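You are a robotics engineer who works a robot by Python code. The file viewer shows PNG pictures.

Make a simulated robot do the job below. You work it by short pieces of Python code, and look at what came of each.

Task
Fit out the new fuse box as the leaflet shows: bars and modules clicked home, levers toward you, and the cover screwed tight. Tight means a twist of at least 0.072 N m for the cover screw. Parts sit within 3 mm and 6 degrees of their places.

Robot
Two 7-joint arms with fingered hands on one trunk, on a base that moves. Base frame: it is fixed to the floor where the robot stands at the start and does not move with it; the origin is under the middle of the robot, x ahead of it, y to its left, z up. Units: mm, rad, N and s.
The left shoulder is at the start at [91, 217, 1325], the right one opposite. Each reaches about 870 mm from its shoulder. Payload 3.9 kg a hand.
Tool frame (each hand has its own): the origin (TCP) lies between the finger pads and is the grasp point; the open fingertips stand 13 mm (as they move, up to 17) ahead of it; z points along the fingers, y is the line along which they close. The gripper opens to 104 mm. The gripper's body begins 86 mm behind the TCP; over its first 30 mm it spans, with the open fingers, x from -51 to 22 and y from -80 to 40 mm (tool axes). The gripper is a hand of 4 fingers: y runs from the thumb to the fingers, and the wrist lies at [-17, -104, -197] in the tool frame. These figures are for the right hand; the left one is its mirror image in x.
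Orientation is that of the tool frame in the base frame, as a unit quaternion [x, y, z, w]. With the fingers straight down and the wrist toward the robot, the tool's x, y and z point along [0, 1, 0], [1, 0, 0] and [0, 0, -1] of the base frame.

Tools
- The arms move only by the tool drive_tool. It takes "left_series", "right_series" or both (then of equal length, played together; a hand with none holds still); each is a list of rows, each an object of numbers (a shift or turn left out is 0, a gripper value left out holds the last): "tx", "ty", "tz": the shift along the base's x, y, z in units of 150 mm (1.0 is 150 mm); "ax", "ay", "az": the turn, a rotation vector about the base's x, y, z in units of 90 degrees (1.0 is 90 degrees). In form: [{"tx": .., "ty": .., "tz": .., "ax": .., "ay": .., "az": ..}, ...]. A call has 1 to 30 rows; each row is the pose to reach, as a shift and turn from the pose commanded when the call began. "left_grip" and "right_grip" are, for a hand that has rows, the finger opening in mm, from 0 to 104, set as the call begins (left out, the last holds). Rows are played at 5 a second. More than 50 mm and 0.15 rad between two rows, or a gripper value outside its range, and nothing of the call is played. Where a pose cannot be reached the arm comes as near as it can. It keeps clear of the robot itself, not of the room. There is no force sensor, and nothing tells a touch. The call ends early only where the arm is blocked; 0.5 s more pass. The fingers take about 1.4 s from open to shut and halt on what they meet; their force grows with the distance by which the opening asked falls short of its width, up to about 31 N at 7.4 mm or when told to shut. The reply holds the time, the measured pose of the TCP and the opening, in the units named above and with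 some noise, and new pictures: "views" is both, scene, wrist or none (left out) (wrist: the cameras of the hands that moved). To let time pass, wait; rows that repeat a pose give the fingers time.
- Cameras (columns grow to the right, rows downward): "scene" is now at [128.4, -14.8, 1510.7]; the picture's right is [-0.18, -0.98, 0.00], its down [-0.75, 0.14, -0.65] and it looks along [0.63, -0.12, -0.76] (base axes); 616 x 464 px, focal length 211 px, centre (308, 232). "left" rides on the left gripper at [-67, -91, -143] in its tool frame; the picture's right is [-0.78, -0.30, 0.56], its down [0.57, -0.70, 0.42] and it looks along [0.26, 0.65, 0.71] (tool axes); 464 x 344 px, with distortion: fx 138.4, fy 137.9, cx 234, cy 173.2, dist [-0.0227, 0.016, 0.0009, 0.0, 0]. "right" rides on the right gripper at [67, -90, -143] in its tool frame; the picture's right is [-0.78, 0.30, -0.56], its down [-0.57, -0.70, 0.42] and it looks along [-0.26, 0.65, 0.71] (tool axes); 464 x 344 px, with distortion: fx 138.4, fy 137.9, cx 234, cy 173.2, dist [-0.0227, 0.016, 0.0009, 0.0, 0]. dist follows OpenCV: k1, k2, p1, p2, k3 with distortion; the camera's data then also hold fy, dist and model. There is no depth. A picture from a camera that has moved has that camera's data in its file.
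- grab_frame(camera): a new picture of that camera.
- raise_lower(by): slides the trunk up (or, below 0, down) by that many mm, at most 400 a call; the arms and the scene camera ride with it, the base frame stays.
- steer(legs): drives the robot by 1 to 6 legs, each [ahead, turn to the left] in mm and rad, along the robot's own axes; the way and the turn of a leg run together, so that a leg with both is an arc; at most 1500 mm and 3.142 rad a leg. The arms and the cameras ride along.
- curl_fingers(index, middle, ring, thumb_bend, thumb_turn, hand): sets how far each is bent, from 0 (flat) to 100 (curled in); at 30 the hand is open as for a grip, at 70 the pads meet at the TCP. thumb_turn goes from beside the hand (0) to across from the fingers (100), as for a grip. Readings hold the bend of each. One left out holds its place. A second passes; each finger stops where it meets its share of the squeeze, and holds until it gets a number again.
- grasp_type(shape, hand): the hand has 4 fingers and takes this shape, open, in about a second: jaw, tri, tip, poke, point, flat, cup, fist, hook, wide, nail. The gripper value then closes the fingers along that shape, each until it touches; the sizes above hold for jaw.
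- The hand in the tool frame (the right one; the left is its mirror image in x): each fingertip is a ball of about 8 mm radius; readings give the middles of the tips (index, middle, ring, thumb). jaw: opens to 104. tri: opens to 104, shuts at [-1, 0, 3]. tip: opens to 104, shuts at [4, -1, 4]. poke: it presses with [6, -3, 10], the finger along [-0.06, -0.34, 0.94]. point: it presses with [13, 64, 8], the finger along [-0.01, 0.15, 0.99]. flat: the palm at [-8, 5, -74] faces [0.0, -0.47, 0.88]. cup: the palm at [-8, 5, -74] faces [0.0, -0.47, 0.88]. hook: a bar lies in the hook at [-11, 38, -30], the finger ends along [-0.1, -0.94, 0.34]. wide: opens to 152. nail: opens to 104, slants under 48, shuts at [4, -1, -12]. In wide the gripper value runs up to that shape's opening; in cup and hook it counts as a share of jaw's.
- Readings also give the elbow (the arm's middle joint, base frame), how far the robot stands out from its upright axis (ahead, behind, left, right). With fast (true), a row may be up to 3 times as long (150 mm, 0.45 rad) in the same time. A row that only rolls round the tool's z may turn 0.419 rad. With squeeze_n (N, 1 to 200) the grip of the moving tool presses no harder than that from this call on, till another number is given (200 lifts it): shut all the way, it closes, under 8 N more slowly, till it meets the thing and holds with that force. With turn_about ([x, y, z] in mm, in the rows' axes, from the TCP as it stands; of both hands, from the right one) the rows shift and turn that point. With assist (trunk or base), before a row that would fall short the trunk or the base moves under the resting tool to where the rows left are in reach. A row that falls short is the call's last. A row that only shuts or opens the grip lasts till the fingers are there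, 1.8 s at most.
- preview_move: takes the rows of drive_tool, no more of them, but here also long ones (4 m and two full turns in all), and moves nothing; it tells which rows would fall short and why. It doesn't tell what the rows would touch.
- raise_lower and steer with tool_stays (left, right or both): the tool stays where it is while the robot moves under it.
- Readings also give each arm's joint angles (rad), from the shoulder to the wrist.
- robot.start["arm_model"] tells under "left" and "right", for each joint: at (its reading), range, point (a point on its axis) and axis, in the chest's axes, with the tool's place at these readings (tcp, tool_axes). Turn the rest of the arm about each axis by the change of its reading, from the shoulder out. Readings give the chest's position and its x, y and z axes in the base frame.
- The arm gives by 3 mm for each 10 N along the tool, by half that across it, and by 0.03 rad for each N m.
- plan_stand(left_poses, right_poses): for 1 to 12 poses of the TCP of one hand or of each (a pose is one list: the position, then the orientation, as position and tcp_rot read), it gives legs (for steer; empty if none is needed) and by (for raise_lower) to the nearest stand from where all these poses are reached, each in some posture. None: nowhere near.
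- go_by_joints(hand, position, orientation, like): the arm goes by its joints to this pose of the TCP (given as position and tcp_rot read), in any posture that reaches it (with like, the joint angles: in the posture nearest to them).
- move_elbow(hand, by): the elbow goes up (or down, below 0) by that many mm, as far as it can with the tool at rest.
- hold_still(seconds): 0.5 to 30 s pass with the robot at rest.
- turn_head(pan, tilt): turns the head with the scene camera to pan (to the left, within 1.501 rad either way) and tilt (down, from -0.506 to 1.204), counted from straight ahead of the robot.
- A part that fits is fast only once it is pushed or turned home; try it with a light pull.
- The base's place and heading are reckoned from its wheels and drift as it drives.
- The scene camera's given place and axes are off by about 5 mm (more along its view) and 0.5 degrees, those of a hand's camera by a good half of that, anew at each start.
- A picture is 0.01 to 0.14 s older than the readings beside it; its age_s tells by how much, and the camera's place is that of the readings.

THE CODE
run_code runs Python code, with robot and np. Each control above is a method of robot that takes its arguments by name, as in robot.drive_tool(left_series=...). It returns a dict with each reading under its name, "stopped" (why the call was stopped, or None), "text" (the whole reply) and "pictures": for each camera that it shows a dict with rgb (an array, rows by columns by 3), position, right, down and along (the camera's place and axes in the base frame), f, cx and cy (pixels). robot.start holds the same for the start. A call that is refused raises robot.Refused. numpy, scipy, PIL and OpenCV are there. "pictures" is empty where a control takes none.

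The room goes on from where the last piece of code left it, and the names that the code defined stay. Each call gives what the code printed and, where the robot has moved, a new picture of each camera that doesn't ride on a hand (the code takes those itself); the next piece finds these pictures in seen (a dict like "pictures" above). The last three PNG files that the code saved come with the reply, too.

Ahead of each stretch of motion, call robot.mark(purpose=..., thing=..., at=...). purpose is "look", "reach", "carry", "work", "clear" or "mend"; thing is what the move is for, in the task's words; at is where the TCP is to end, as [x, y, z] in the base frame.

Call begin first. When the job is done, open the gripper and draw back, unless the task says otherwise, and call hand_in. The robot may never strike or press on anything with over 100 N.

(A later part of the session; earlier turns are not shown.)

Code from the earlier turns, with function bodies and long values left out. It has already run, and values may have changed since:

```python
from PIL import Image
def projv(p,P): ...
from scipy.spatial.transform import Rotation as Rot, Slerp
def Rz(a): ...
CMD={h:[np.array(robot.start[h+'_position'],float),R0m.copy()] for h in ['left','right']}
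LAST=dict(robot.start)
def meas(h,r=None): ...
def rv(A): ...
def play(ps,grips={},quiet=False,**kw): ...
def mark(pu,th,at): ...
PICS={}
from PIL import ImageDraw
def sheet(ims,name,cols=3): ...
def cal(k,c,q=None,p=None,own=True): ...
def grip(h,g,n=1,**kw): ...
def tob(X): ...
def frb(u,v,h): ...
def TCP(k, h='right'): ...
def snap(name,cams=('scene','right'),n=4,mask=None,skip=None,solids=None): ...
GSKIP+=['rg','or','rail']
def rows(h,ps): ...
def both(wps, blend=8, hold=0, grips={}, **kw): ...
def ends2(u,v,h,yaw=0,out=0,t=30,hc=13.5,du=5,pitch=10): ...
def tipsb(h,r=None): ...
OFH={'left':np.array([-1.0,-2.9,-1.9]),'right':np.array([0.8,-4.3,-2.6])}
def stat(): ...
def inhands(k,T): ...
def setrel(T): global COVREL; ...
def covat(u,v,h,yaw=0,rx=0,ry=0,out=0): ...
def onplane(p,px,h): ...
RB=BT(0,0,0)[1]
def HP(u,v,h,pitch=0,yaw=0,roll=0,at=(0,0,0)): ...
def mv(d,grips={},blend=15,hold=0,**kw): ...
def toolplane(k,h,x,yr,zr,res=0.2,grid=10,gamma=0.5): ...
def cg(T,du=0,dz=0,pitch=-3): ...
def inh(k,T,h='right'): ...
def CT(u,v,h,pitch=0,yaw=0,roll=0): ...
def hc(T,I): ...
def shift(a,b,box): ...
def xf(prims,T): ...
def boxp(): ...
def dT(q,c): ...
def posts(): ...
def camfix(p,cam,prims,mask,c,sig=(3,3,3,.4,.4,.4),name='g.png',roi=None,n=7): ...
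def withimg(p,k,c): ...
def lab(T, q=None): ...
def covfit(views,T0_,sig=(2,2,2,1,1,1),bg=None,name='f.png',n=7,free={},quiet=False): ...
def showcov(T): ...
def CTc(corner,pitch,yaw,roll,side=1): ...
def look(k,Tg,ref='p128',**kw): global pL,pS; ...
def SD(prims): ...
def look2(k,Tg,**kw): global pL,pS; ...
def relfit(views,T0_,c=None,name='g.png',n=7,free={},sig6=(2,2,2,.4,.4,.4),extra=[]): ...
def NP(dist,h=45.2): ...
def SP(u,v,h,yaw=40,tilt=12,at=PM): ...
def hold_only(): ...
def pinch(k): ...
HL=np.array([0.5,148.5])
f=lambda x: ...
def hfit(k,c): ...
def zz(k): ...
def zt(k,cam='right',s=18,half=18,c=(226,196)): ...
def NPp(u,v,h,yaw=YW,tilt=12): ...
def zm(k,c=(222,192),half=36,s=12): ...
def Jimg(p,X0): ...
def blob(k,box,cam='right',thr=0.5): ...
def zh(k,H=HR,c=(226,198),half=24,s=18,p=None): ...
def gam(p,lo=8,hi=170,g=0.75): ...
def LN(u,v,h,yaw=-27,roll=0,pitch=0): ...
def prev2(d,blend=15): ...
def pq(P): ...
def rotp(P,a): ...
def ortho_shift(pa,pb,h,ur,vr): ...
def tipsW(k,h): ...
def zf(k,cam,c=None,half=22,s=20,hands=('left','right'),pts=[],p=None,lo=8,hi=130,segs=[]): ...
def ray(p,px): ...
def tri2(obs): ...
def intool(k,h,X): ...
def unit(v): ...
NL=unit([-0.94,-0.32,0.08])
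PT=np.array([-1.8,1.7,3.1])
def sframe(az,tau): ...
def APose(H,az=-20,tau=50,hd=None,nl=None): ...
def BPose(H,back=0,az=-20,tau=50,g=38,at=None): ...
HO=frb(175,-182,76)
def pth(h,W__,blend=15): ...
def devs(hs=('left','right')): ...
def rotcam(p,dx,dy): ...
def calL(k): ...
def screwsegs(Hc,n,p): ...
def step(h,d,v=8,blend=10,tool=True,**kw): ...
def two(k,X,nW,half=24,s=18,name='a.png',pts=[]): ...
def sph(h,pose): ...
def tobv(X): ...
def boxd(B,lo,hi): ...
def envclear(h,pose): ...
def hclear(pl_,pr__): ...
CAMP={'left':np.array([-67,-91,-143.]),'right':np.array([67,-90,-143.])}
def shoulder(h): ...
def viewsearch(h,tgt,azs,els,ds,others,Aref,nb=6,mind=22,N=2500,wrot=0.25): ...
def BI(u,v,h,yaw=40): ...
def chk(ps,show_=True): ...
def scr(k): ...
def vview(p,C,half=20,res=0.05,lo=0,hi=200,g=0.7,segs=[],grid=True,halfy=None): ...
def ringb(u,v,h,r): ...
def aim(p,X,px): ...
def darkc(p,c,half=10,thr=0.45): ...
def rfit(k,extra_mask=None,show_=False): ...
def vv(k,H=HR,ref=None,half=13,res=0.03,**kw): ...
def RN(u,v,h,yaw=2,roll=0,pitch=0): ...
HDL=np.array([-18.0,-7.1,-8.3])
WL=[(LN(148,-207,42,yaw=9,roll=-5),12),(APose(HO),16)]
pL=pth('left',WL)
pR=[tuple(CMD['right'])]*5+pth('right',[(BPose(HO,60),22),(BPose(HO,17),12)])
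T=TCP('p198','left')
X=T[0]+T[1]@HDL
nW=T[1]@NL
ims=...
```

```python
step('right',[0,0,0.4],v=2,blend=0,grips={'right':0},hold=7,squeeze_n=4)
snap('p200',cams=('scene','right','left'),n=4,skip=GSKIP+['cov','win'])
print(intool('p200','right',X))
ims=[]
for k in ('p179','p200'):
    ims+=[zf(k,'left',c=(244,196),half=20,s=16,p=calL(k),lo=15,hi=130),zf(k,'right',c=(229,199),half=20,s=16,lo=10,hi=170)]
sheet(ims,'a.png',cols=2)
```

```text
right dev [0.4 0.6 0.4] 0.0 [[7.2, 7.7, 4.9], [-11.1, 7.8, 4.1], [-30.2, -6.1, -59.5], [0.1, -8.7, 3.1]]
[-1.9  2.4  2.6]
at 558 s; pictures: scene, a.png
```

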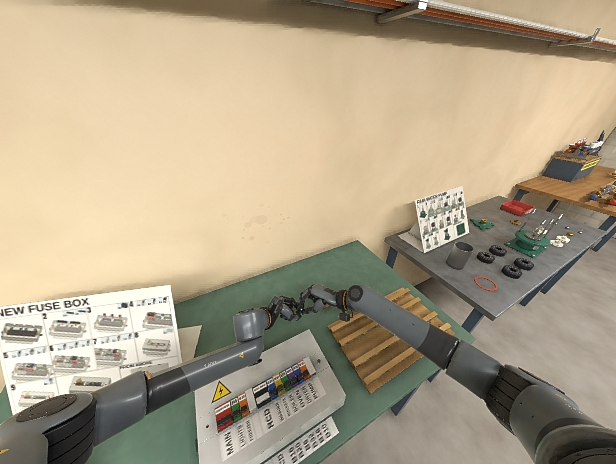

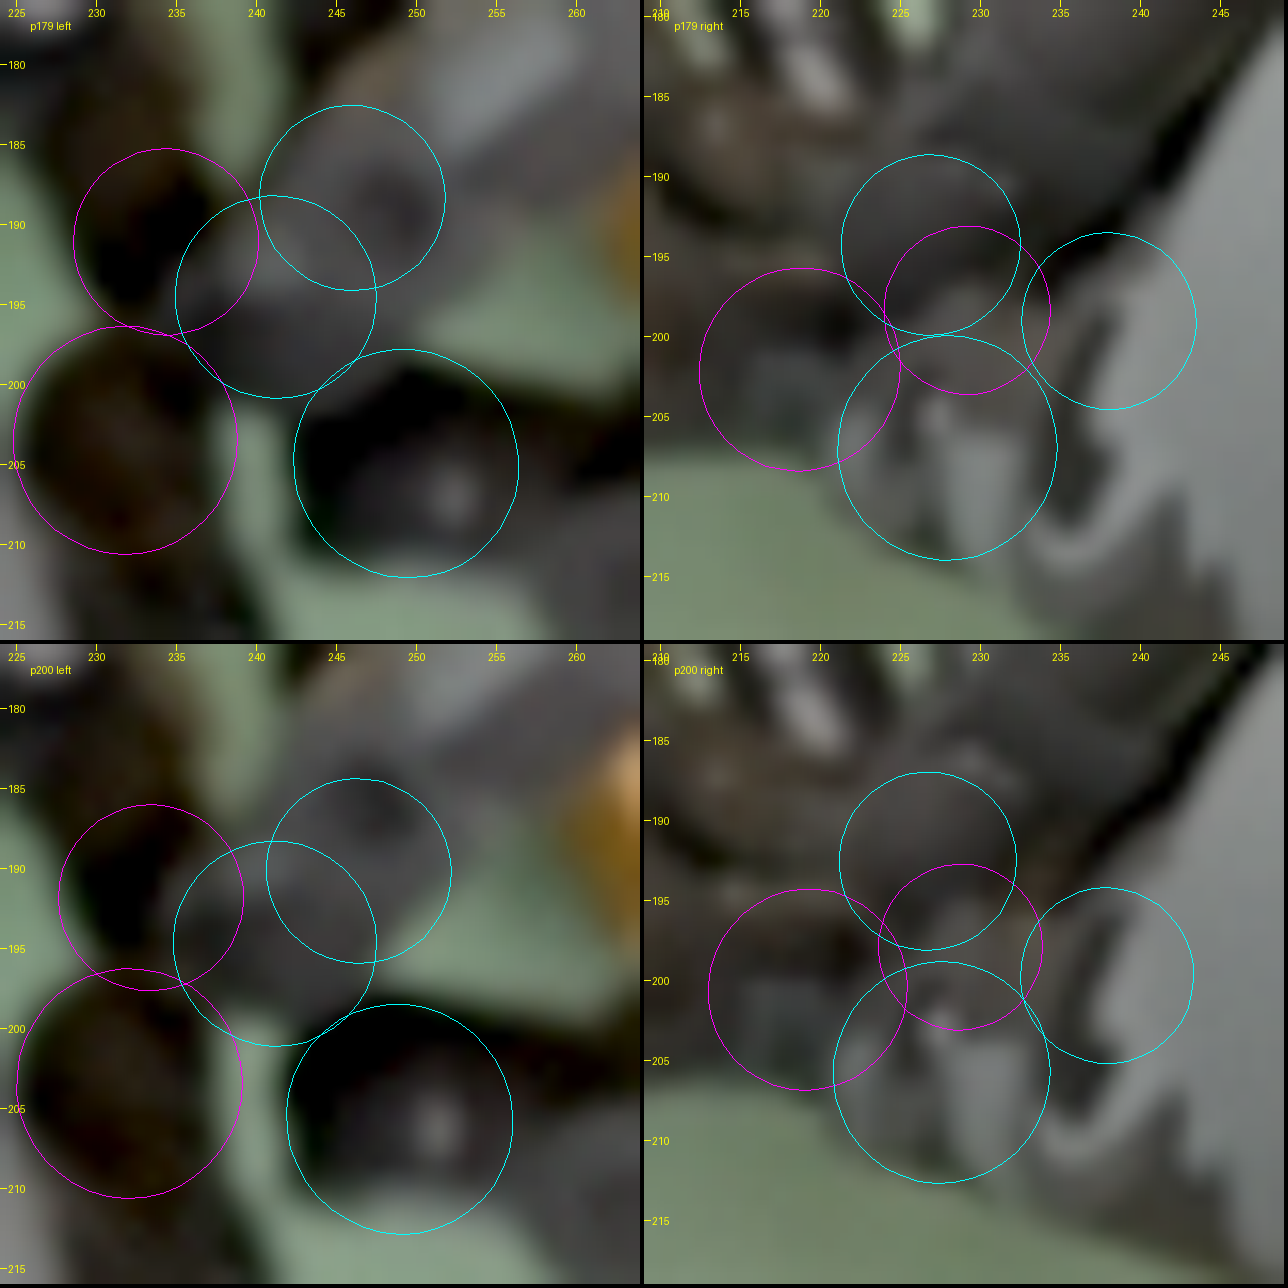

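```python
grip('left',14,2)
step('left',-NL*22,v=8,blend=10)
snap('p201',cams=('scene','right','left'),n=6,skip=GSKIP+['cov','win'])
two('p201',X,nW); devs()
TIPB=intool('p201','right',X-20.3*nW); AXB=TCP('p201','right')[1].T@-nW; print(TIPB,AXB.round(3))
```

```text
left t 559.0 pos [ 745.4 -262.8  895.8] err [-0.21 -1.58 -0.02] roterr [ 0.1  -0.04  0.07] grip 14.4 q [0.843, 0.464, -1.47, 1.265, 0.251, -0.248, 2.29] elb [502.4, 174.7, 1163.9]
left dev [ 0.5 -0.9 -0.1] 14.3 [[-8.0, 13.3, -12.5], [11.5, -2.4, -46.5], [29.9, -6.8, -54.6], [-1.1, -15.9, -12.4]]
left dev [ 0.5 -0.9 -0.1] 14.3 [[-8.0, 13.3, -12.5], [11.5, -2.4, -46.5], [29.9, -6.8, -54.6], [-1.1, -15.9, -12.4]]
right dev [-0.1  1.3 -0.4] 0.9 [[7.2, 7.7, 4.9], [-11.1, 7.8, 4.1], [-30.2, -6.1, -59.5], [0.1, -8.7, 3.1]]
[-2.   2.7 22.5] [0. 0. 1.]
at 560 s; pictures: scene, a.png
```

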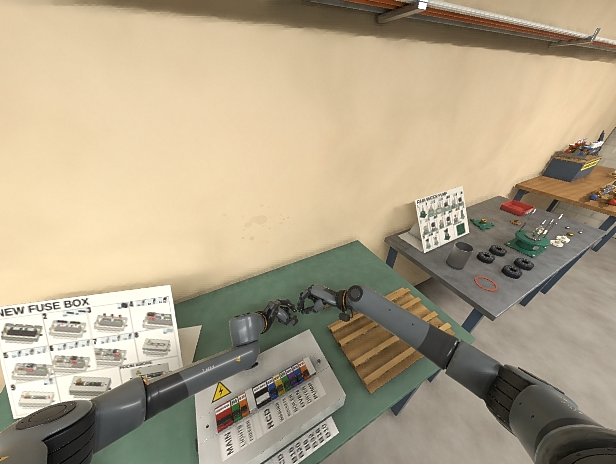

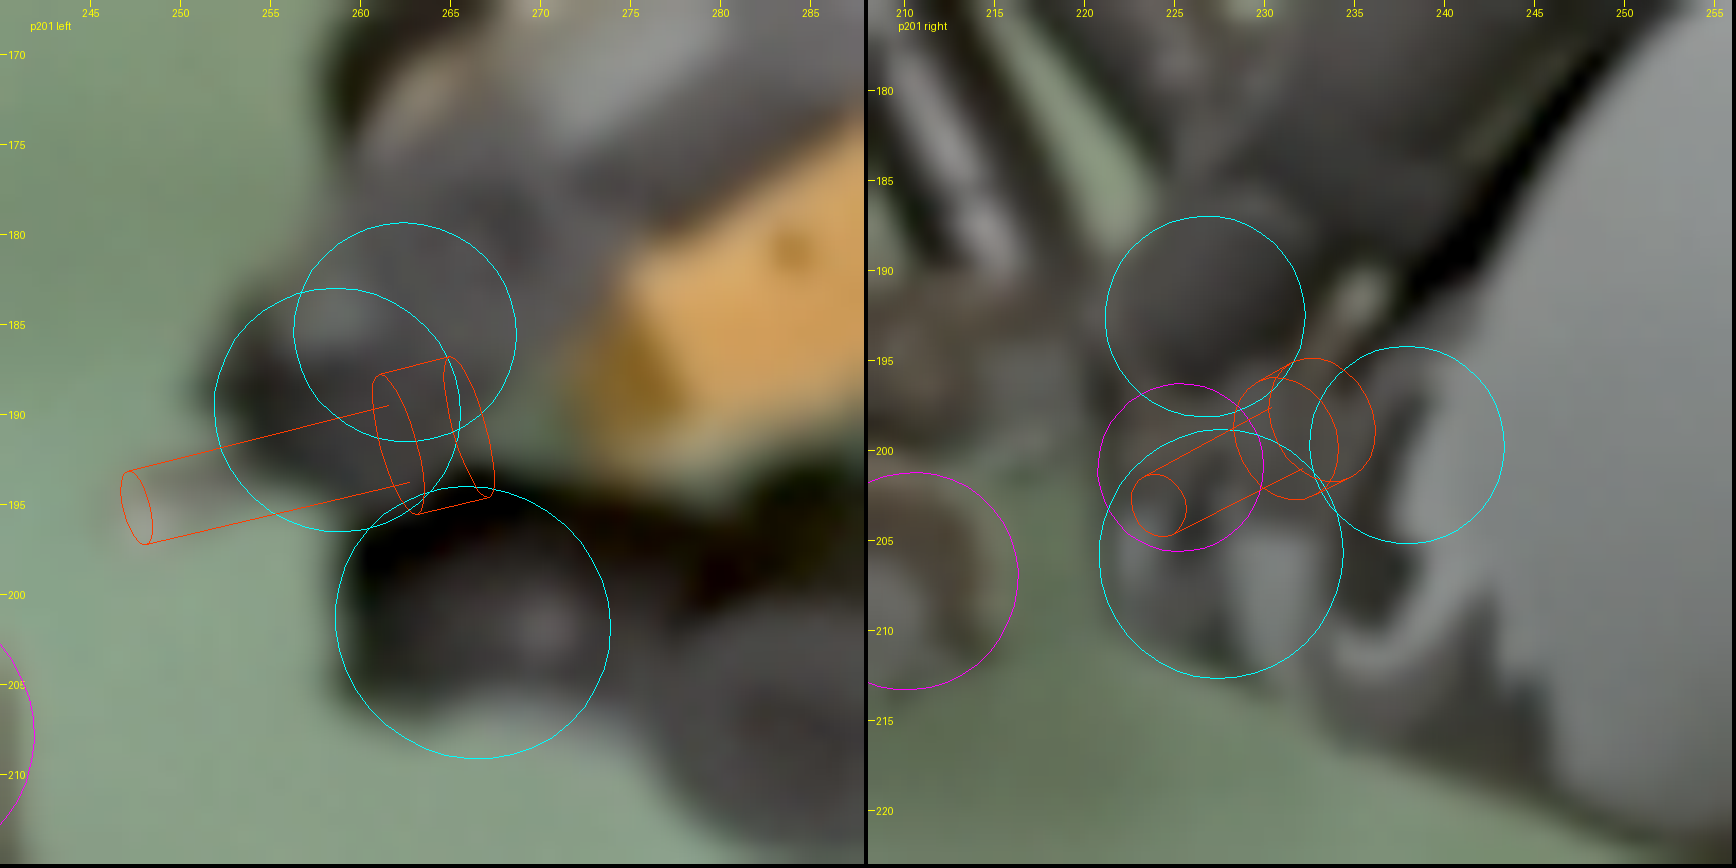

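```python
TIPB=np.array([-2.6,2.3,23.5]); AXB=np.array([0,0,1.])
VL=VL40_108[0]
def slerpA(A,B,s): return Rot.from_rotvec(rv(B@A.T)*s).as_matrix()@A
A0=CMD['left'][1]
WL=[((frb(185,-95,110),slerpA(A0,VL[1],0.1)),32),((frb(105,120,150),slerpA(A0,VL[1],0.55)),47),((frb(62,262,135),slerpA(A0,VL[1],0.92)),45),(VL,28)]
Pn=CMD['right'][0]+OFH['right']
WR=[((Pn+25*nW,CMD['right'][1]),10),(BI(135,-130,105,yaw=25),26),(BI(45,105,108,yaw=40),32),(BI(HL[0]+6,HL[1],97),18),(BI(HL[0],HL[1],88),10),(BI(HL[0],HL[1],78),7)]
pL=pth('left',WL,blend=20); pR=pth('right',WR,blend=20)
chk({'left':pL,'right':pR})
```

```text
n 23 hand-hand [25, 35, 57, 75, 98, 126, 153, 170, 170, 167, 168, 165, 152, 141, 140, 132, 109, 92, 74, 60, 54, 52, 52]
left env [19, 43, 65, 67, 64, 59, 53, 53, 33, 38, 50, 59, 56, 57, 39, 26, 26, 26, 26, 26, 26, 26, 26]
right env [44, 48, 52, 48, 46, 47, 48, 50, 50, 48, 48, 48, 49, 49, 46, 41, 34, 27, 23, 23, 18, 14, 12]
['every row is in reach']
at 560 s; pictures: scene
```

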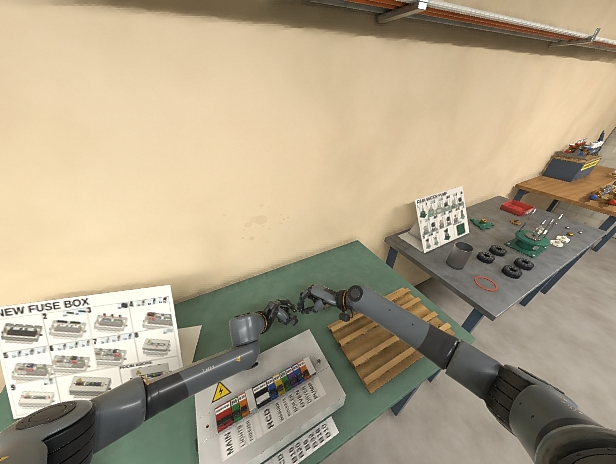

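```python
mark('carry','second cover screw',BI(*HL,64)[0])
play({'left':pL,'right':pR}); devs()
snap('p202',cams=('scene','right','left'),n=6,skip=GSKIP+['cov','win'])
Xh,nW,tipW=scr('p202'); print(tob(tipW).round(1))
pl=cal('p202','left'); print(projv(pl,frb(*HL,71.5)))
sheet([Image.fromarray(gam(PICS['p202'][c])['rgb']).resize((928,688),Image.BICUBIC) for c in ('left','right')],'b.png')
im,ax=vview(pl,frb(*HL,71.5),half=22,res=0.045,segs=[ringb(*HL,71.5,3.15)]+screwsegs(Xh,nW,pl)); im.save('a.png'); print(np.round(ax,2))
```

```text
left t 565.1 pos [570.1 175.5 883.2] err [-2.19 -0.65  1.35] roterr [ 0.14 -0.04  0.05] grip 14.3 q [0.031, 1.211, -1.41, 1.904, -0.991, -1.438, 2.92] elb [305.0, 390.0, 1206.6]
right t 565.1 pos [528.3  42.5 941.7] err [-0.62 -1.76 -1.89] roterr [-0.09 -0.21  0.15] grip 0.0 q [0.517, 0.298, -1.36, 1.962, 0.147, -1.206, 0.707] elb [364.2, -375.2, 1091.9]
left dev [-0.9  1.5  2. ] 14.3 [[-8.0, 13.3, -12.5], [11.5, -2.4, -46.5], [29.9, -6.8, -54.6], [-1.1, -15.9, -12.4]]
right dev [-0.3  0.8  0.5] 0.0 [[6.7, 7.5, 2.3], [-11.1, 7.2, 3.7], [-29.8, -5.8, -60.7], [0.1, -8.7, 3.1]]
[  0.  148.8  79.1]
[[411.93 211.57]]
[[-0.51 -0.86  0.  ]
 [ 0.44 -0.26  0.86]
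 [ 0.74 -0.44 -0.51]]
at 565 s; pictures: scene, b.png, a.png
```

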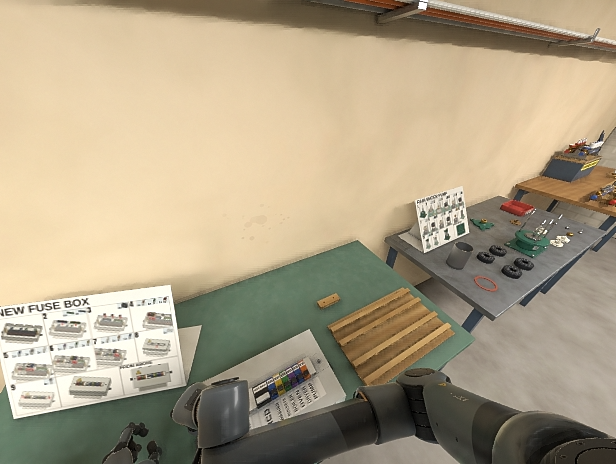

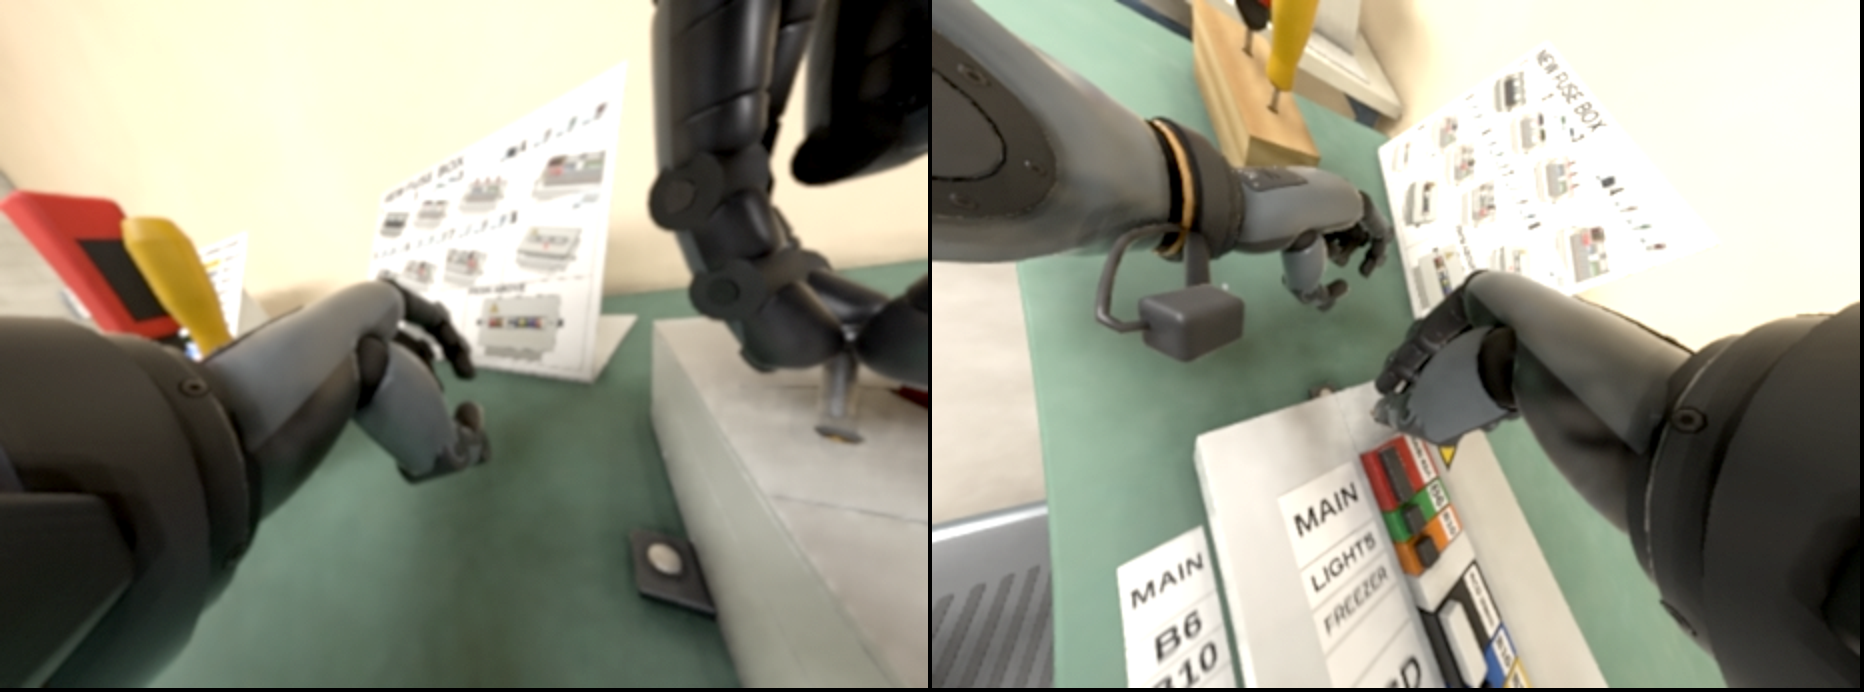

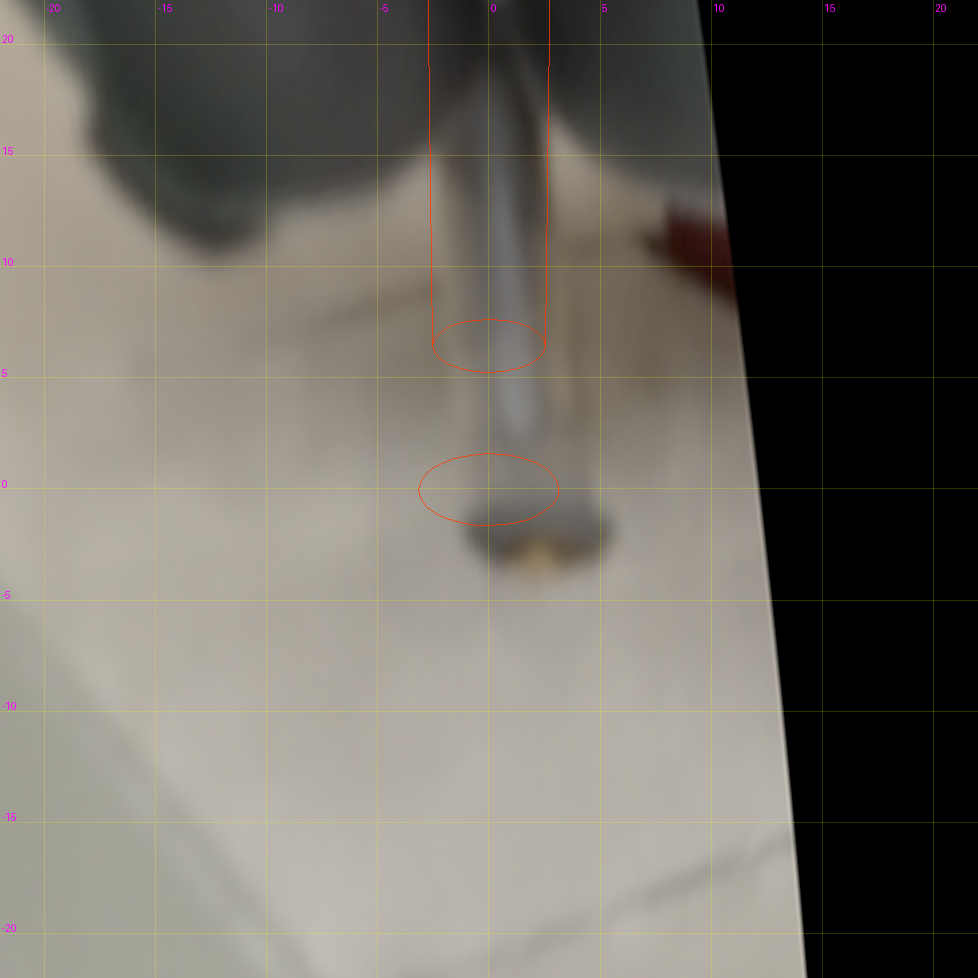

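```python
pl=cal('p202','left'); r_,u_,d_=[RB@np.array(a) for a in ax]
hcL=projv(pl,frb(*HL,71.5)+2.3*r_-2.0*u_)[0]; print(hcL)
pl1=aim(pl,frb(*HL,71.5),hcL)
im,ax=vview(pl1,frb(*HL,71.5),half=11,halfy=18,res=0.03,lo=35,hi=125,g=1,segs=[ringb(*HL,71.5,3.15)])
im2,_=vview(pl1,frb(*HL,80),half=26,halfy=26,res=0.048,lo=0,hi=140,g=0.7,segs=[ringb(*HL,71.5,3.15)]+screwsegs(Xh,nW,pl1)+[[X_+(8.3 if i==3 else 7.2)*(np.cos(t)*r_+np.sin(t)*u_) for t in np.linspace(0,6.3,40)] for i,X_ in enumerate(tipsW('p202','right')) if i!=2])
W=Image.new('RGB',(im.width+im2.width+4,1200)); W.paste(im,(0,0)); W.paste(im2,(im.width+4,0)); W.save('a.png')
D,q=rfit('p202'); print(tob(D[0]+D[1]@frb(*HL,71.5)).round(2))
```

```text
[419.01 217.26]
du=-0.01(0.01), dv=-0.00(0.01), da=0.01(0.01), u0=1.43(0.07), v0=-0.10(0.06), h0=-0.87(0.08), rx0=-0.07(0.08), ry0=0.28(0.07), rz0=0.32(0.06) rms [2.4] last 0.02
holes [[0.26, 148.5, 71.5], [0.32, -148.7, 71.5]]
[  1.15 148.42  70.45]
at 565 s; pictures: a.png, g_.png
```

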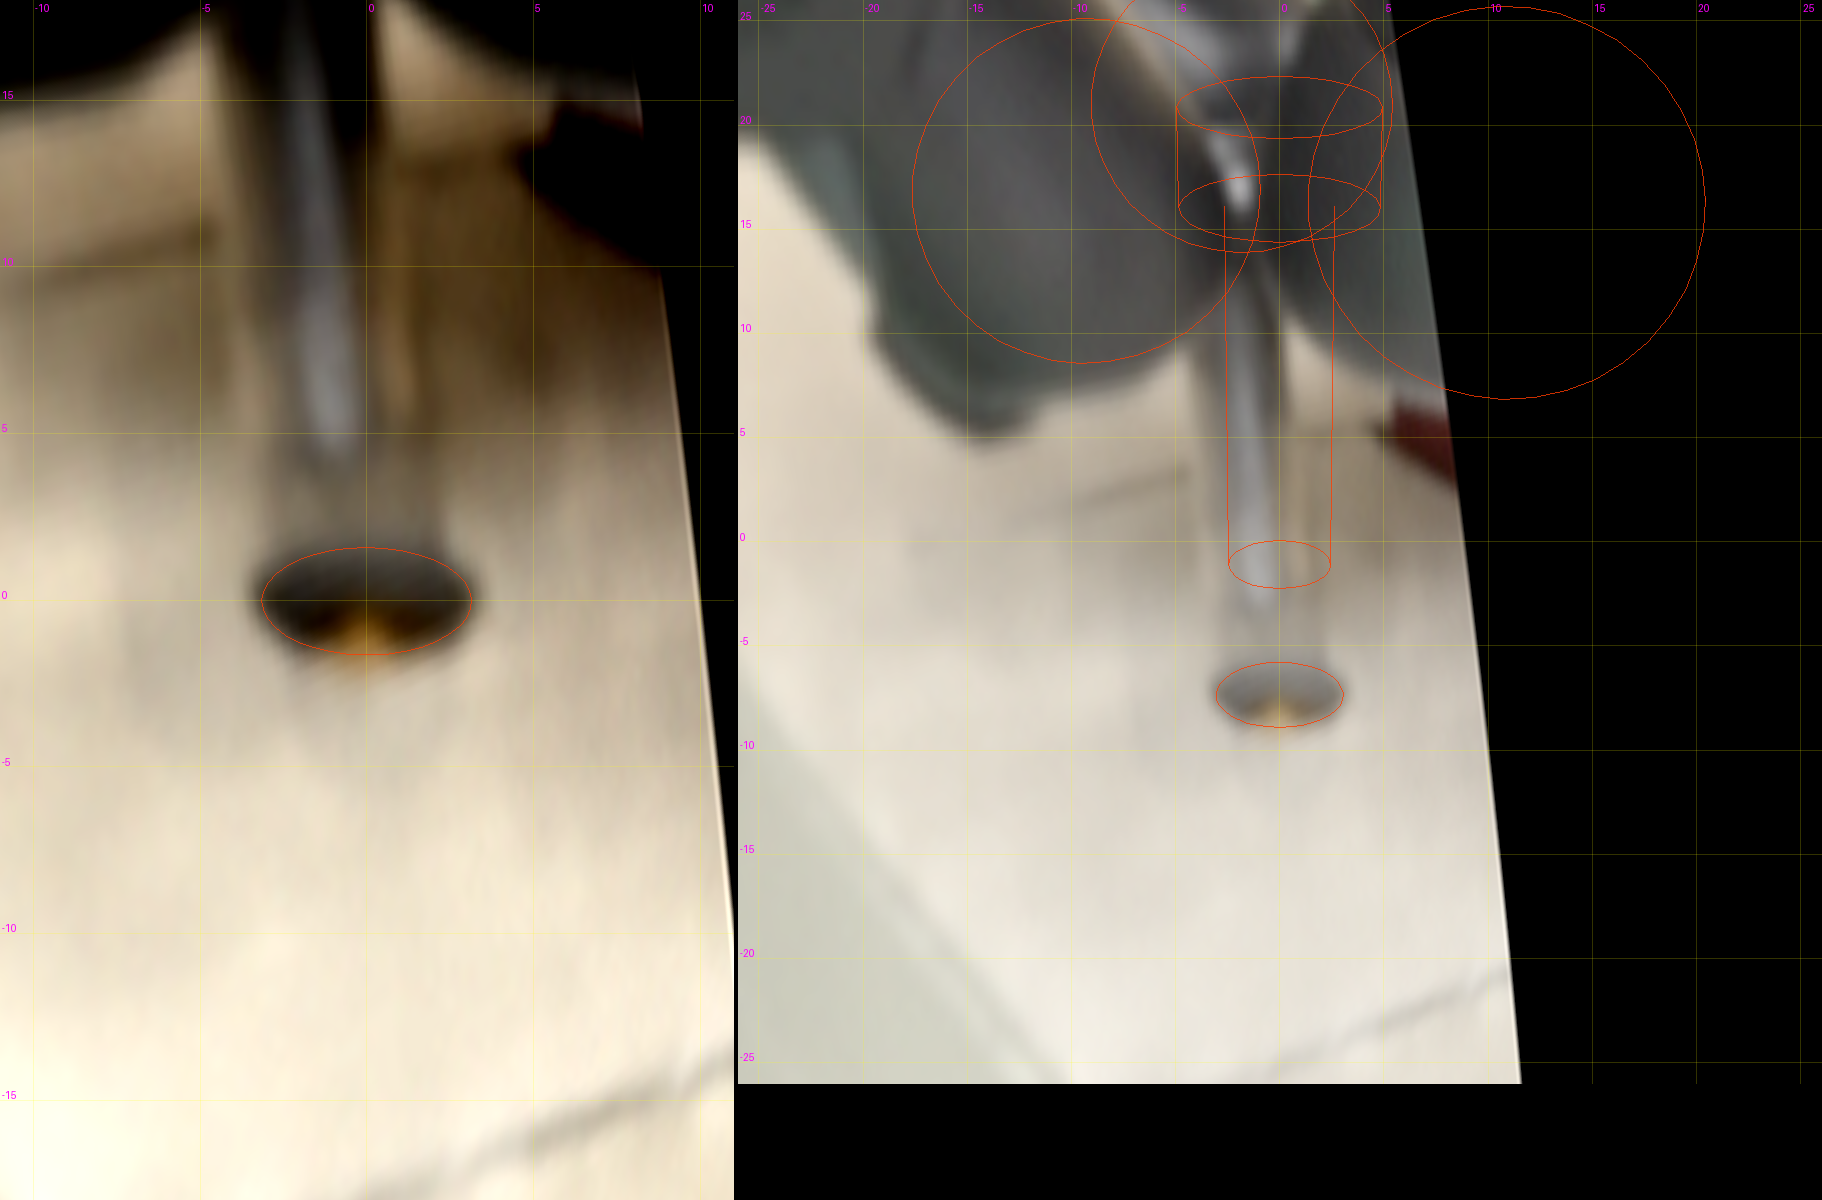

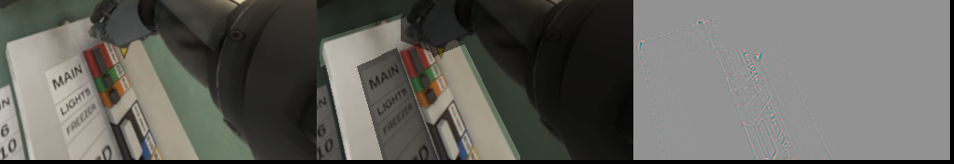

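```python
oth=[BI(*HL,64),BI(*HL,85)]
VS=viewsearch('left',frb(*HL,71.5),(75,105),(12,27),(110,230),oth,CMD['left'][1],nb=8,N=6000,wrot=0.6)
```

```text
at 565 s; pictures: none, as the robot has not moved
```

```python
VS=viewsearch('left',frb(*HL,71.5),(80,115),(12,28),(120,290),oth,APose(HO,az=-30,tau=40)[1],nb=6,N=8000,wrot=0.3)
for v_ in VS: print(round(np.linalg.norm(rv(v_[1]@CMD['left'][1].T)),2),tob(v_[0]+v_[1]@np.array([17,-104,-197.])).round(0))
```

```text
[  1.63   1.64 108.82  27.87 147.41 399.09  63.63  74.3  396.1 ] [-170.  160.   77.] z [-0.38 -0.92  0.14] y [-0.15 -0.08 -0.98]
[  1.17   0.81 114.86  19.58 199.04 417.56 208.24 122.97 449.48] [ 73. 296.  40.] z [ 0.43 -0.64 -0.64] y [0.89 0.2  0.4 ]
[  1.09   0.83 114.68  22.85 185.75 363.86 244.13  85.05 459.31] [ 79. 253.  54.] z [ 0.4  -0.78 -0.48] y [0.9  0.24 0.36]
[  1.25   1.39 102.06  25.11 191.17  68.6   67.44  66.2  514.74] [-169.  235.   60.] z [-0.98  0.05 -0.17] y [-0.04 -1.   -0.03]
[  1.35   1.75 112.09  26.31 179.38 416.4   92.12 104.04 372.03] [-178.  174.   88.] z [-0.24 -0.97  0.08] y [-0.22 -0.03 -0.97]
[  1.23   1.51 113.6   21.83 175.48 351.15  55.54 110.45 424.02] [-173.  164.   78.] z [-0.36 -0.89  0.27] y [ 0.05 -0.31 -0.95]
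2.26 [-96. 355. 155.]
0.57 [-103.  413.  112.]
0.72 [-90. 392.  98.]
2.55 [ 32. 330.  79.]
2.28 [-123.  372.  177.]
2.24 [-124.  377.  121.]
at 565 s; pictures: none, as the robot has not moved
```

```python
pL=pth('left',[(VS[1],30)],blend=15); chk({'left':pL})
mark('look','second cover screw over its hole',VS[1][0])
play({'left':pL}); devs()
snap('p203',cams=('scene','right','left'),n=8,skip=GSKIP+['cov','win'])
pl=cal('p203','left')
im,ax2=vview(pl,frb(*HL,71.5),half=22,res=0.045,lo=20,hi=170,segs=[ringb(*HL,71.5,3.15)]); im.save('a.png'); print(np.round(ax2,2),projv(pl,frb(*HL,71.5)))
```

```text
n 5 hand-hand [68, 91, 107, 123, 130]
left env [25, 25, 25, 25, 19]
['left hand would fall short: row 3, 4, 5 (row 3: joint 7 at its end (1 is at the shoulder); short by 7.0 mm and 0.14 rad; another posture of the arm reaches the last pose; with assist the robot looks for a place from which the rows are in reach)']
left t 566.4 pos [576.5 184.1 879.9] err [-12.73 -13.86  -0.28] roterr [ 8.96  1.34 18.5 ] grip 14.3 q [-0.538, 1.051, -0.639, 1.815, -1.456, -0.829, 3.014] elb [188.2, 379.7, 1193.0]
left dev [-12.9 -10.5   0.4] 14.3 [[-8.0, 13.3, -12.5], [11.5, -2.4, -46.5], [29.9, -6.8, -54.6], [-1.1, -15.9, -12.4]]
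right dev [0.2 1.7 1.3] 0.0 [[6.7, 7.5, 2.3], [-11.1, 7.2, 3.7], [-29.8, -5.8, -60.7], [0.1, -8.7, 3.1]]
[[-0.72 -0.69  0.  ]
 [ 0.31 -0.32  0.9 ]
 [ 0.62 -0.65 -0.44]] [[432.46 210.59]]
at 566 s; pictures: scene, a.png
```

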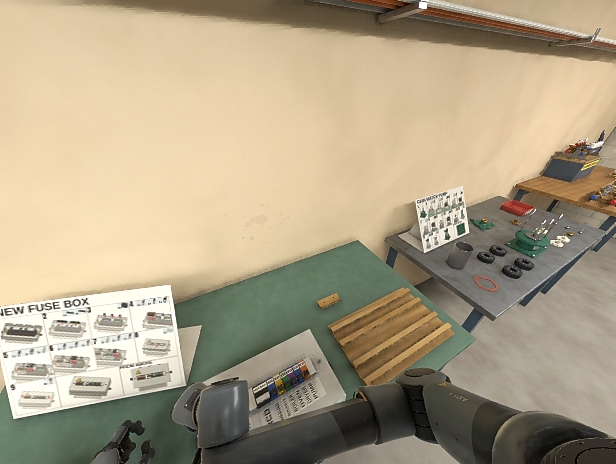

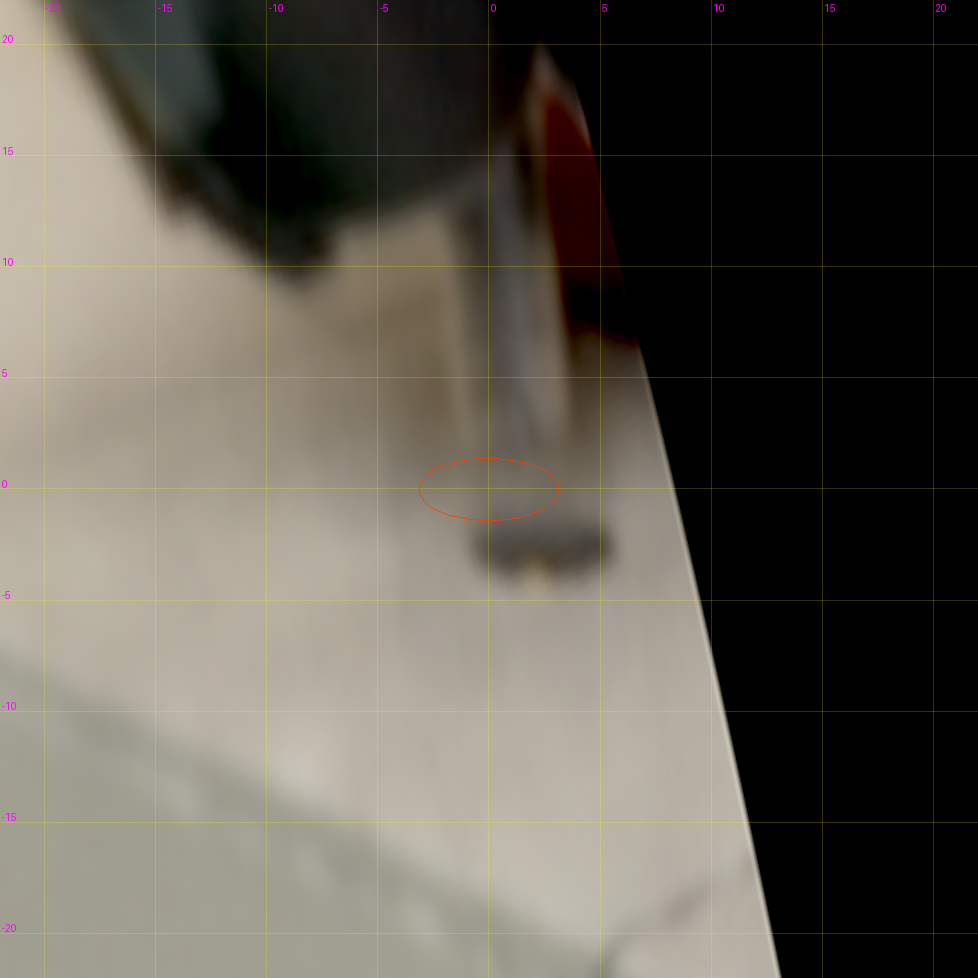

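```python
pl2_=cal('p203','left'); r2,u2,d2=[RB@np.array(a) for a in ax2]
hcL2=projv(pl2_,frb(*HL,71.5)+2.4*r2-2.7*u2)[0]
pl2a=aim(pl2_,frb(*HL,71.5),hcL2)
ims=[]
for p_ in (pl1,pl2a):
    im,a_=vview(p_,frb(*HL,71.5),half=8,halfy=16,res=0.025,lo=30,hi=125,g=1,segs=[ringb(*HL,71.5,3.15)]); ims.append(im.crop((0,0,640,840)))
    A_=np.array(vview(p_,frb(*HL,71.5),half=8,halfy=16,res=0.1,lo=0,hi=255,g=1,grid=False)[0]).astype(float)
    xs=np.arange(-8,8,0.1)+0.05; ys=np.arange(16,-16,-0.1)-0.05
    row=A_[(ys<0.5)&(ys>-0.5)].mean(0).mean(1); gr=np.gradient(row)
    print('hole',xs[np.argmin(gr[:70])].round(2),xs[90+np.argmax(gr[90:130])].round(2))
sheet(ims,'a.png')
r=robot.preview_move(left_series=[{'tx':0}]); print(r['text'][:400]); print([ (meas('left')[0]+meas('left')[1]@np.array(t)).round(0).tolist() for t in LAST['left_fingertips']])
```

```text
hole -3.35 3.25
hole -3.25 3.25
every row is in reach
left fingertips at the last pose, as now bent (base frame): [[582.0, 187.0, 901.0], [543.0, 204.0, 908.0], [531.0, 220.0, 901.0], [557.0, 178.0, 884.0]]
[[580.0, 188.0, 899.0], [543.0, 206.0, 906.0], [530.0, 221.0, 900.0], [557.0, 179.0, 882.0]]
at 566 s; pictures: scene, a.png
```

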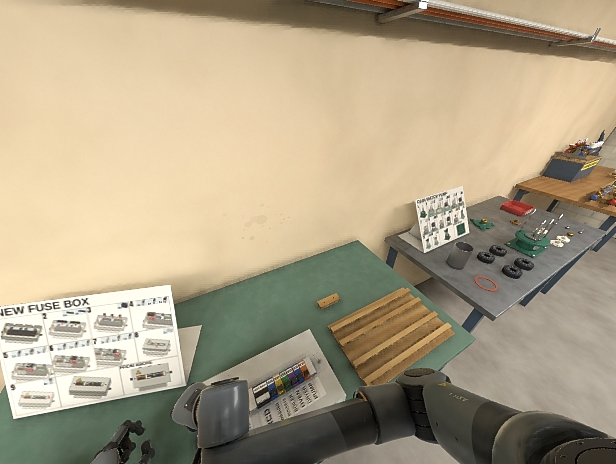

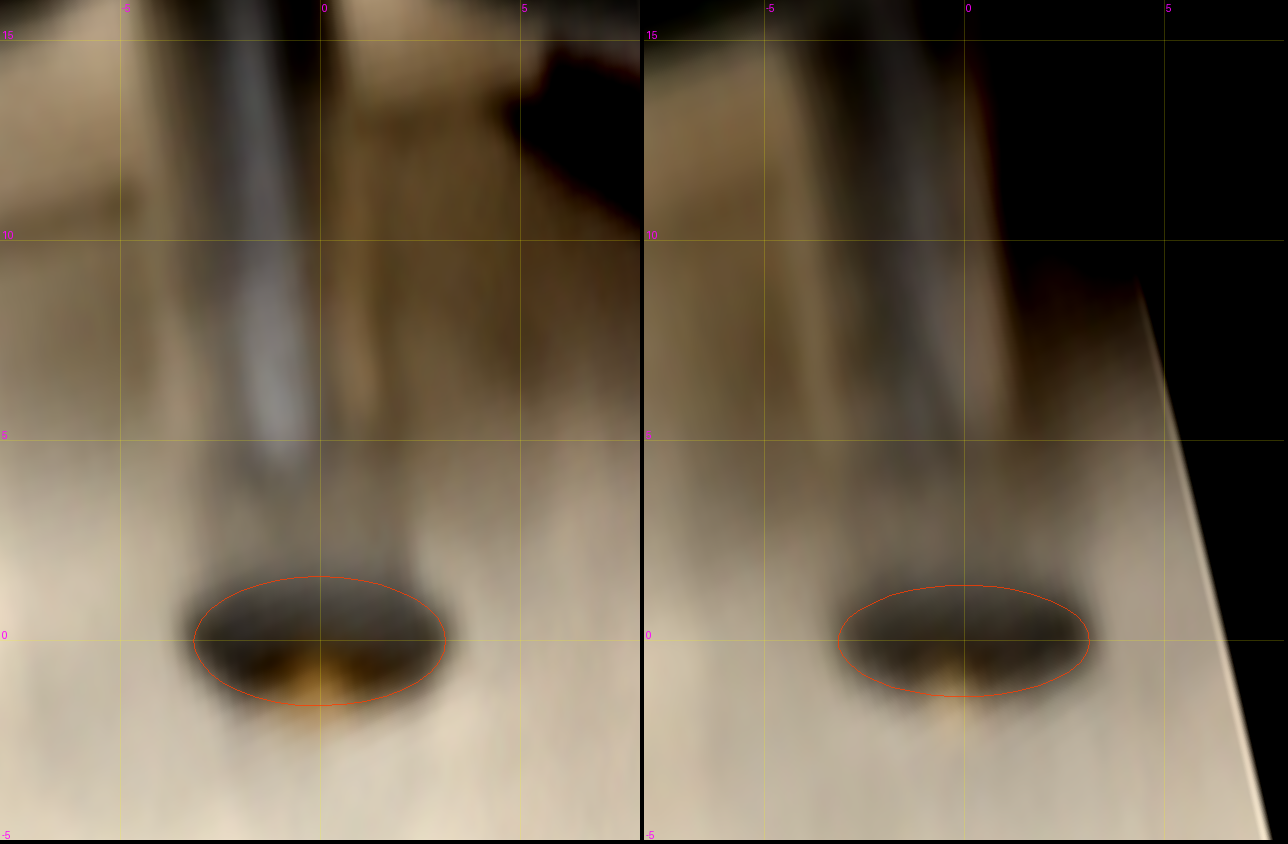

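```python
P_,A_=meas('left'); CMD['left']=[P_+np.array([1,-1.2,1.8]),A_]
mark('carry','second cover screw',BI(*HL,64)[0])
step('right',[-0.95,-0.75,-4.0],v=2.5,blend=0,tool=False)
snap('p204',cams=('scene','right','left'),n=8,skip=GSKIP+['cov','win'])
def vl(k):
    p_=aim(cal(k,'left'),frb(*HL,71.5),hcL2); im,_=vview(p_,frb(*HL,71.5),half=11,halfy=18,res=0.025,lo=15,hi=125,g=0.9,segs=[ringb(*HL,71.5,3.25)]); ImageDraw.Draw(im).text((40,20),k,fill=(255,255,0)); return im.crop((0,0,800,960))
print(tob(scr('p203')[2]).round(2),tob(scr('p204')[2]).round(2))
sheet([vl('p203'),vl('p204')],'a.png')
```

```text
right dev [-0.8 -0.1  1.4] 0.0 [[6.7, 7.5, 2.3], [-11.1, 7.2, 3.7], [-29.8, -5.8, -60.7], [0.1, -8.7, 3.1]]
[  0.58 149.45  79.31] [ -1.03 147.12  75.29]
at 567 s; pictures: scene, a.png
```

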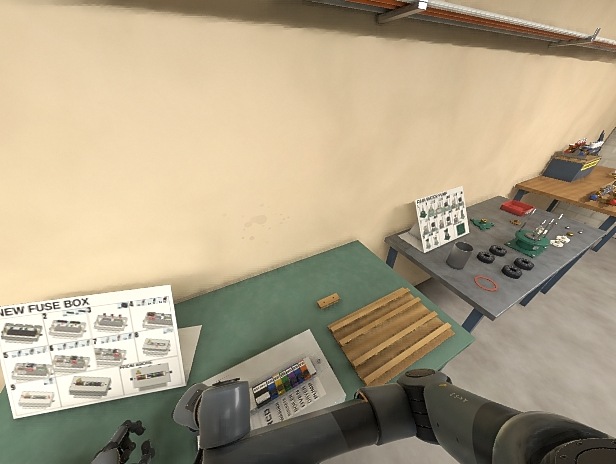

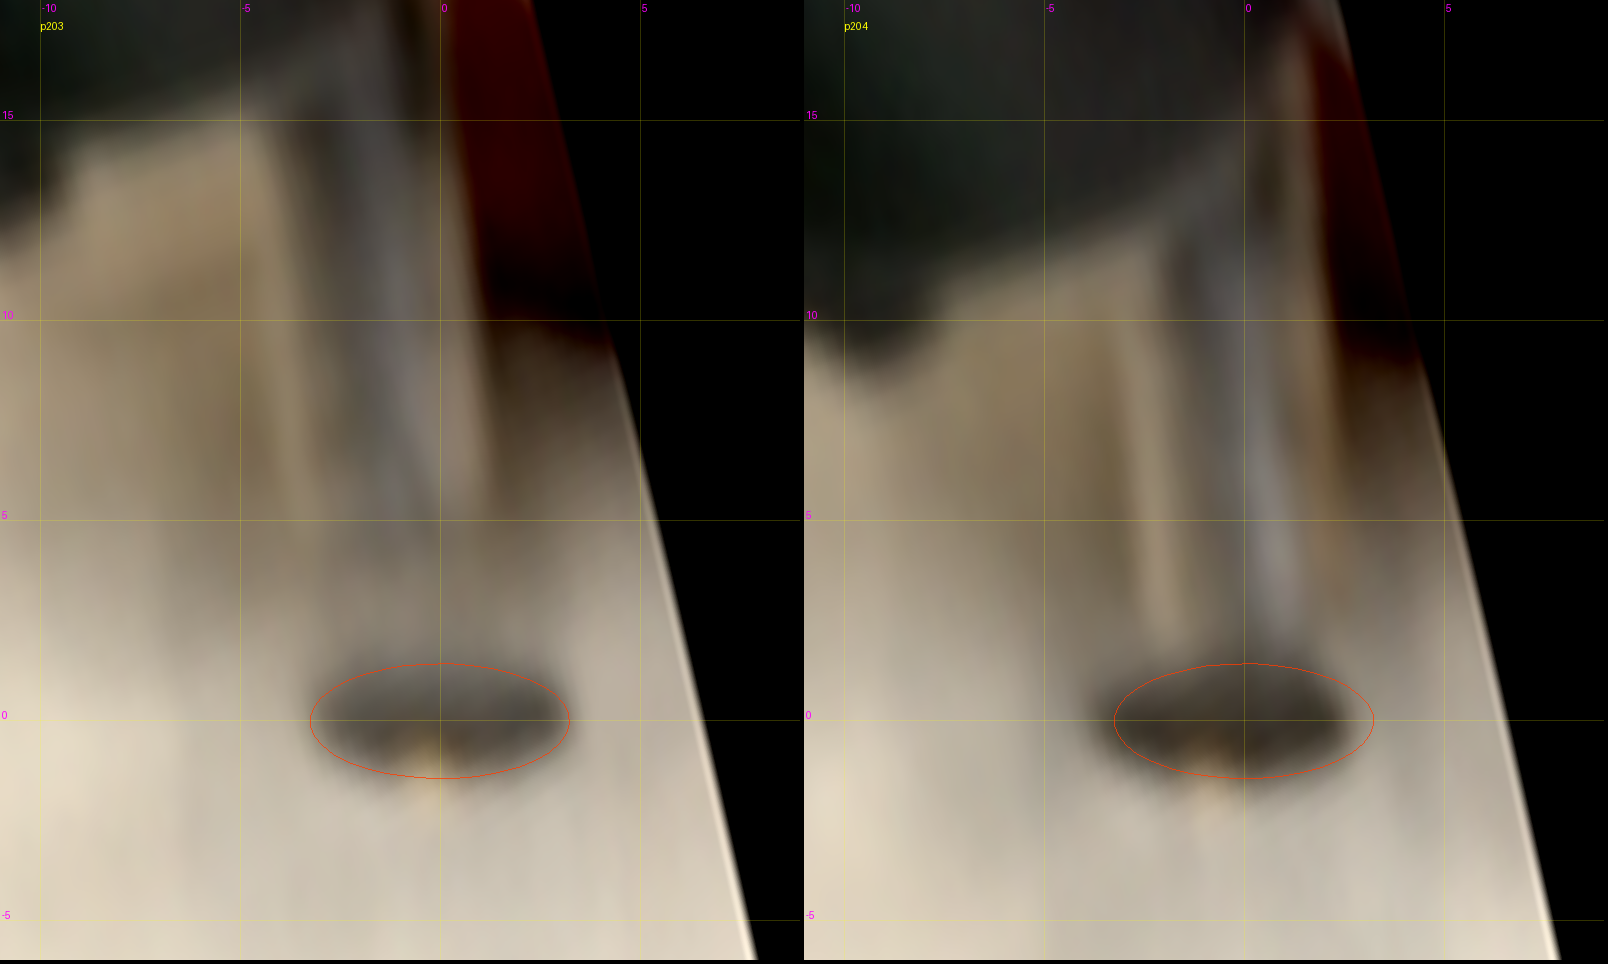

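```python
def truetip(k,H=HL):
    D,q=rfit(k); t=scr(k)[2]; return tob(D[1].T@(t-D[0]))-np.array([H[0],H[1],71.5])
for k in ('p202','p203','p204'): print(k,truetip(k).round(2))
```

```text
du=-0.01(0.01), dv=-0.00(0.01), da=0.01(0.01), u0=1.43(0.07), v0=-0.10(0.06), h0=-0.87(0.08), rx0=-0.07(0.08), ry0=0.28(0.07), rz0=0.32(0.06) rms [2.4] last 0.02
holes [[0.26, 148.5, 71.5], [0.32, -148.7, 71.5]]
p202 [-1.17  0.35  8.62]
du=-0.01(0.01), dv=-0.00(0.01), da=0.01(0.01), u0=1.57(0.07), v0=-0.05(0.07), h0=-0.47(0.08), rx0=-0.08(0.09), ry0=0.29(0.07), rz0=0.30(0.06) rms [2.5] last 0.01
holes [[0.27, 148.5, 71.5], [0.32, -148.7, 71.5]]
p203 [-0.82  0.98  8.49]
du=-0.00(0.01), dv=-0.00(0.01), da=0.01(0.01), u0=0.89(0.07), v0=-0.89(0.07), h0=-1.26(0.08), rx0=-0.08(0.08), ry0=0.28(0.07), rz0=0.27(0.06) rms [2.4] last 0.01
holes [[0.28, 148.5, 71.5], [0.32, -148.7, 71.5]]
p204 [-1.79 -0.5   5.26]
at 567 s; pictures: g_.png
```

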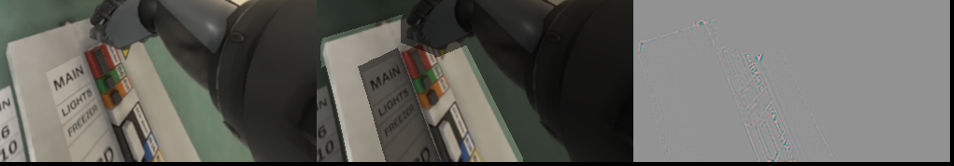

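```python
def about(P,C,deg,dz=0):
    R_=Rz(deg); return (R_@(P[0]-C)+C+[0,0,dz],R_@P[1])
C_=frb(*HL,71.5)
for deg in (30,):
    WL=[(about(VL,C_,8,-4),35),(about(VL,C_,deg,-14),35)]
    pL=pth('left',WL,blend=15); chk({'left':pL})
    P_=WL[-1][0]; print(tob(P_[0]+P_[1]@CAMP['left']).round(0))
```

```text
n 7 hand-hand [82, 65, 51, 42, 38, 34, 33]
left env [25, 23, 22, 19, 16, 13, 12]
['every row is in reach']
[-98. 150. 119.]
at 567 s; pictures: scene
```

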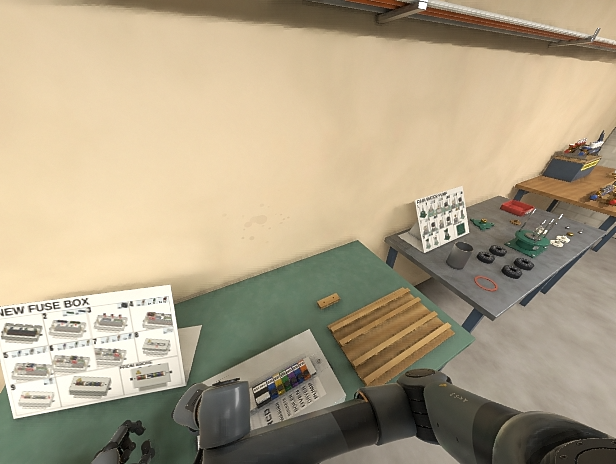

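```python
mark('look','second cover screw over its hole',WL[-1][0][0])
play({'left':pL}); devs()
snap('p205',cams=('scene','right','left'),n=8,skip=GSKIP+['cov','win'])
pl=cal('p205','left')
im,ax3=vview(pl,frb(*HL,71.5),half=18,res=0.035,lo=15,hi=140,segs=[ringb(*HL,71.5,3.25)]); im.save('a.png'); print(np.round(ax3,2),projv(pl,frb(*HL,71.5)))
print(truetip('p205').round(2))
```

```text
left t 569.6 pos [499.6 177.6 867.6] err [-1.19 -0.28 -0.25] roterr [ 0.31 -0.06  0.25] grip 14.3 q [-0.648, 0.471, -0.681, 1.789, -1.361, -1.412, 2.625] elb [111.1, 252.2, 1112.8]
left dev [0.1 1.7 0.4] 14.3 [[-8.0, 13.3, -12.5], [11.5, -2.4, -46.5], [29.9, -6.8, -54.6], [-1.1, -15.9, -12.4]]
right dev [-1.7  0.7  1.2] 0.0 [[6.7, 7.5, 2.3], [-11.1, 7.2, 3.7], [-29.8, -5.8, -60.7], [0.1, -8.7, 3.1]]
[[-0.02 -1.    0.  ]
 [ 0.41 -0.01  0.91]
 [ 0.91 -0.02 -0.41]] [[424.37 186.71]]
du=-0.00(0.01), dv=-0.00(0.01), da=0.00(0.01), u0=0.90(0.10), v0=0.02(0.09), h0=-1.84(0.11), rx0=-0.40(0.09), ry0=0.38(0.08), rz0=-0.08(0.08) rms [2.8] last 0.01
holes [[0.29, 148.5, 71.5], [0.31, -148.7, 71.5]]
[-3.38  0.19  5.8 ]
at 570 s; pictures: scene, a.png, g_.png
```

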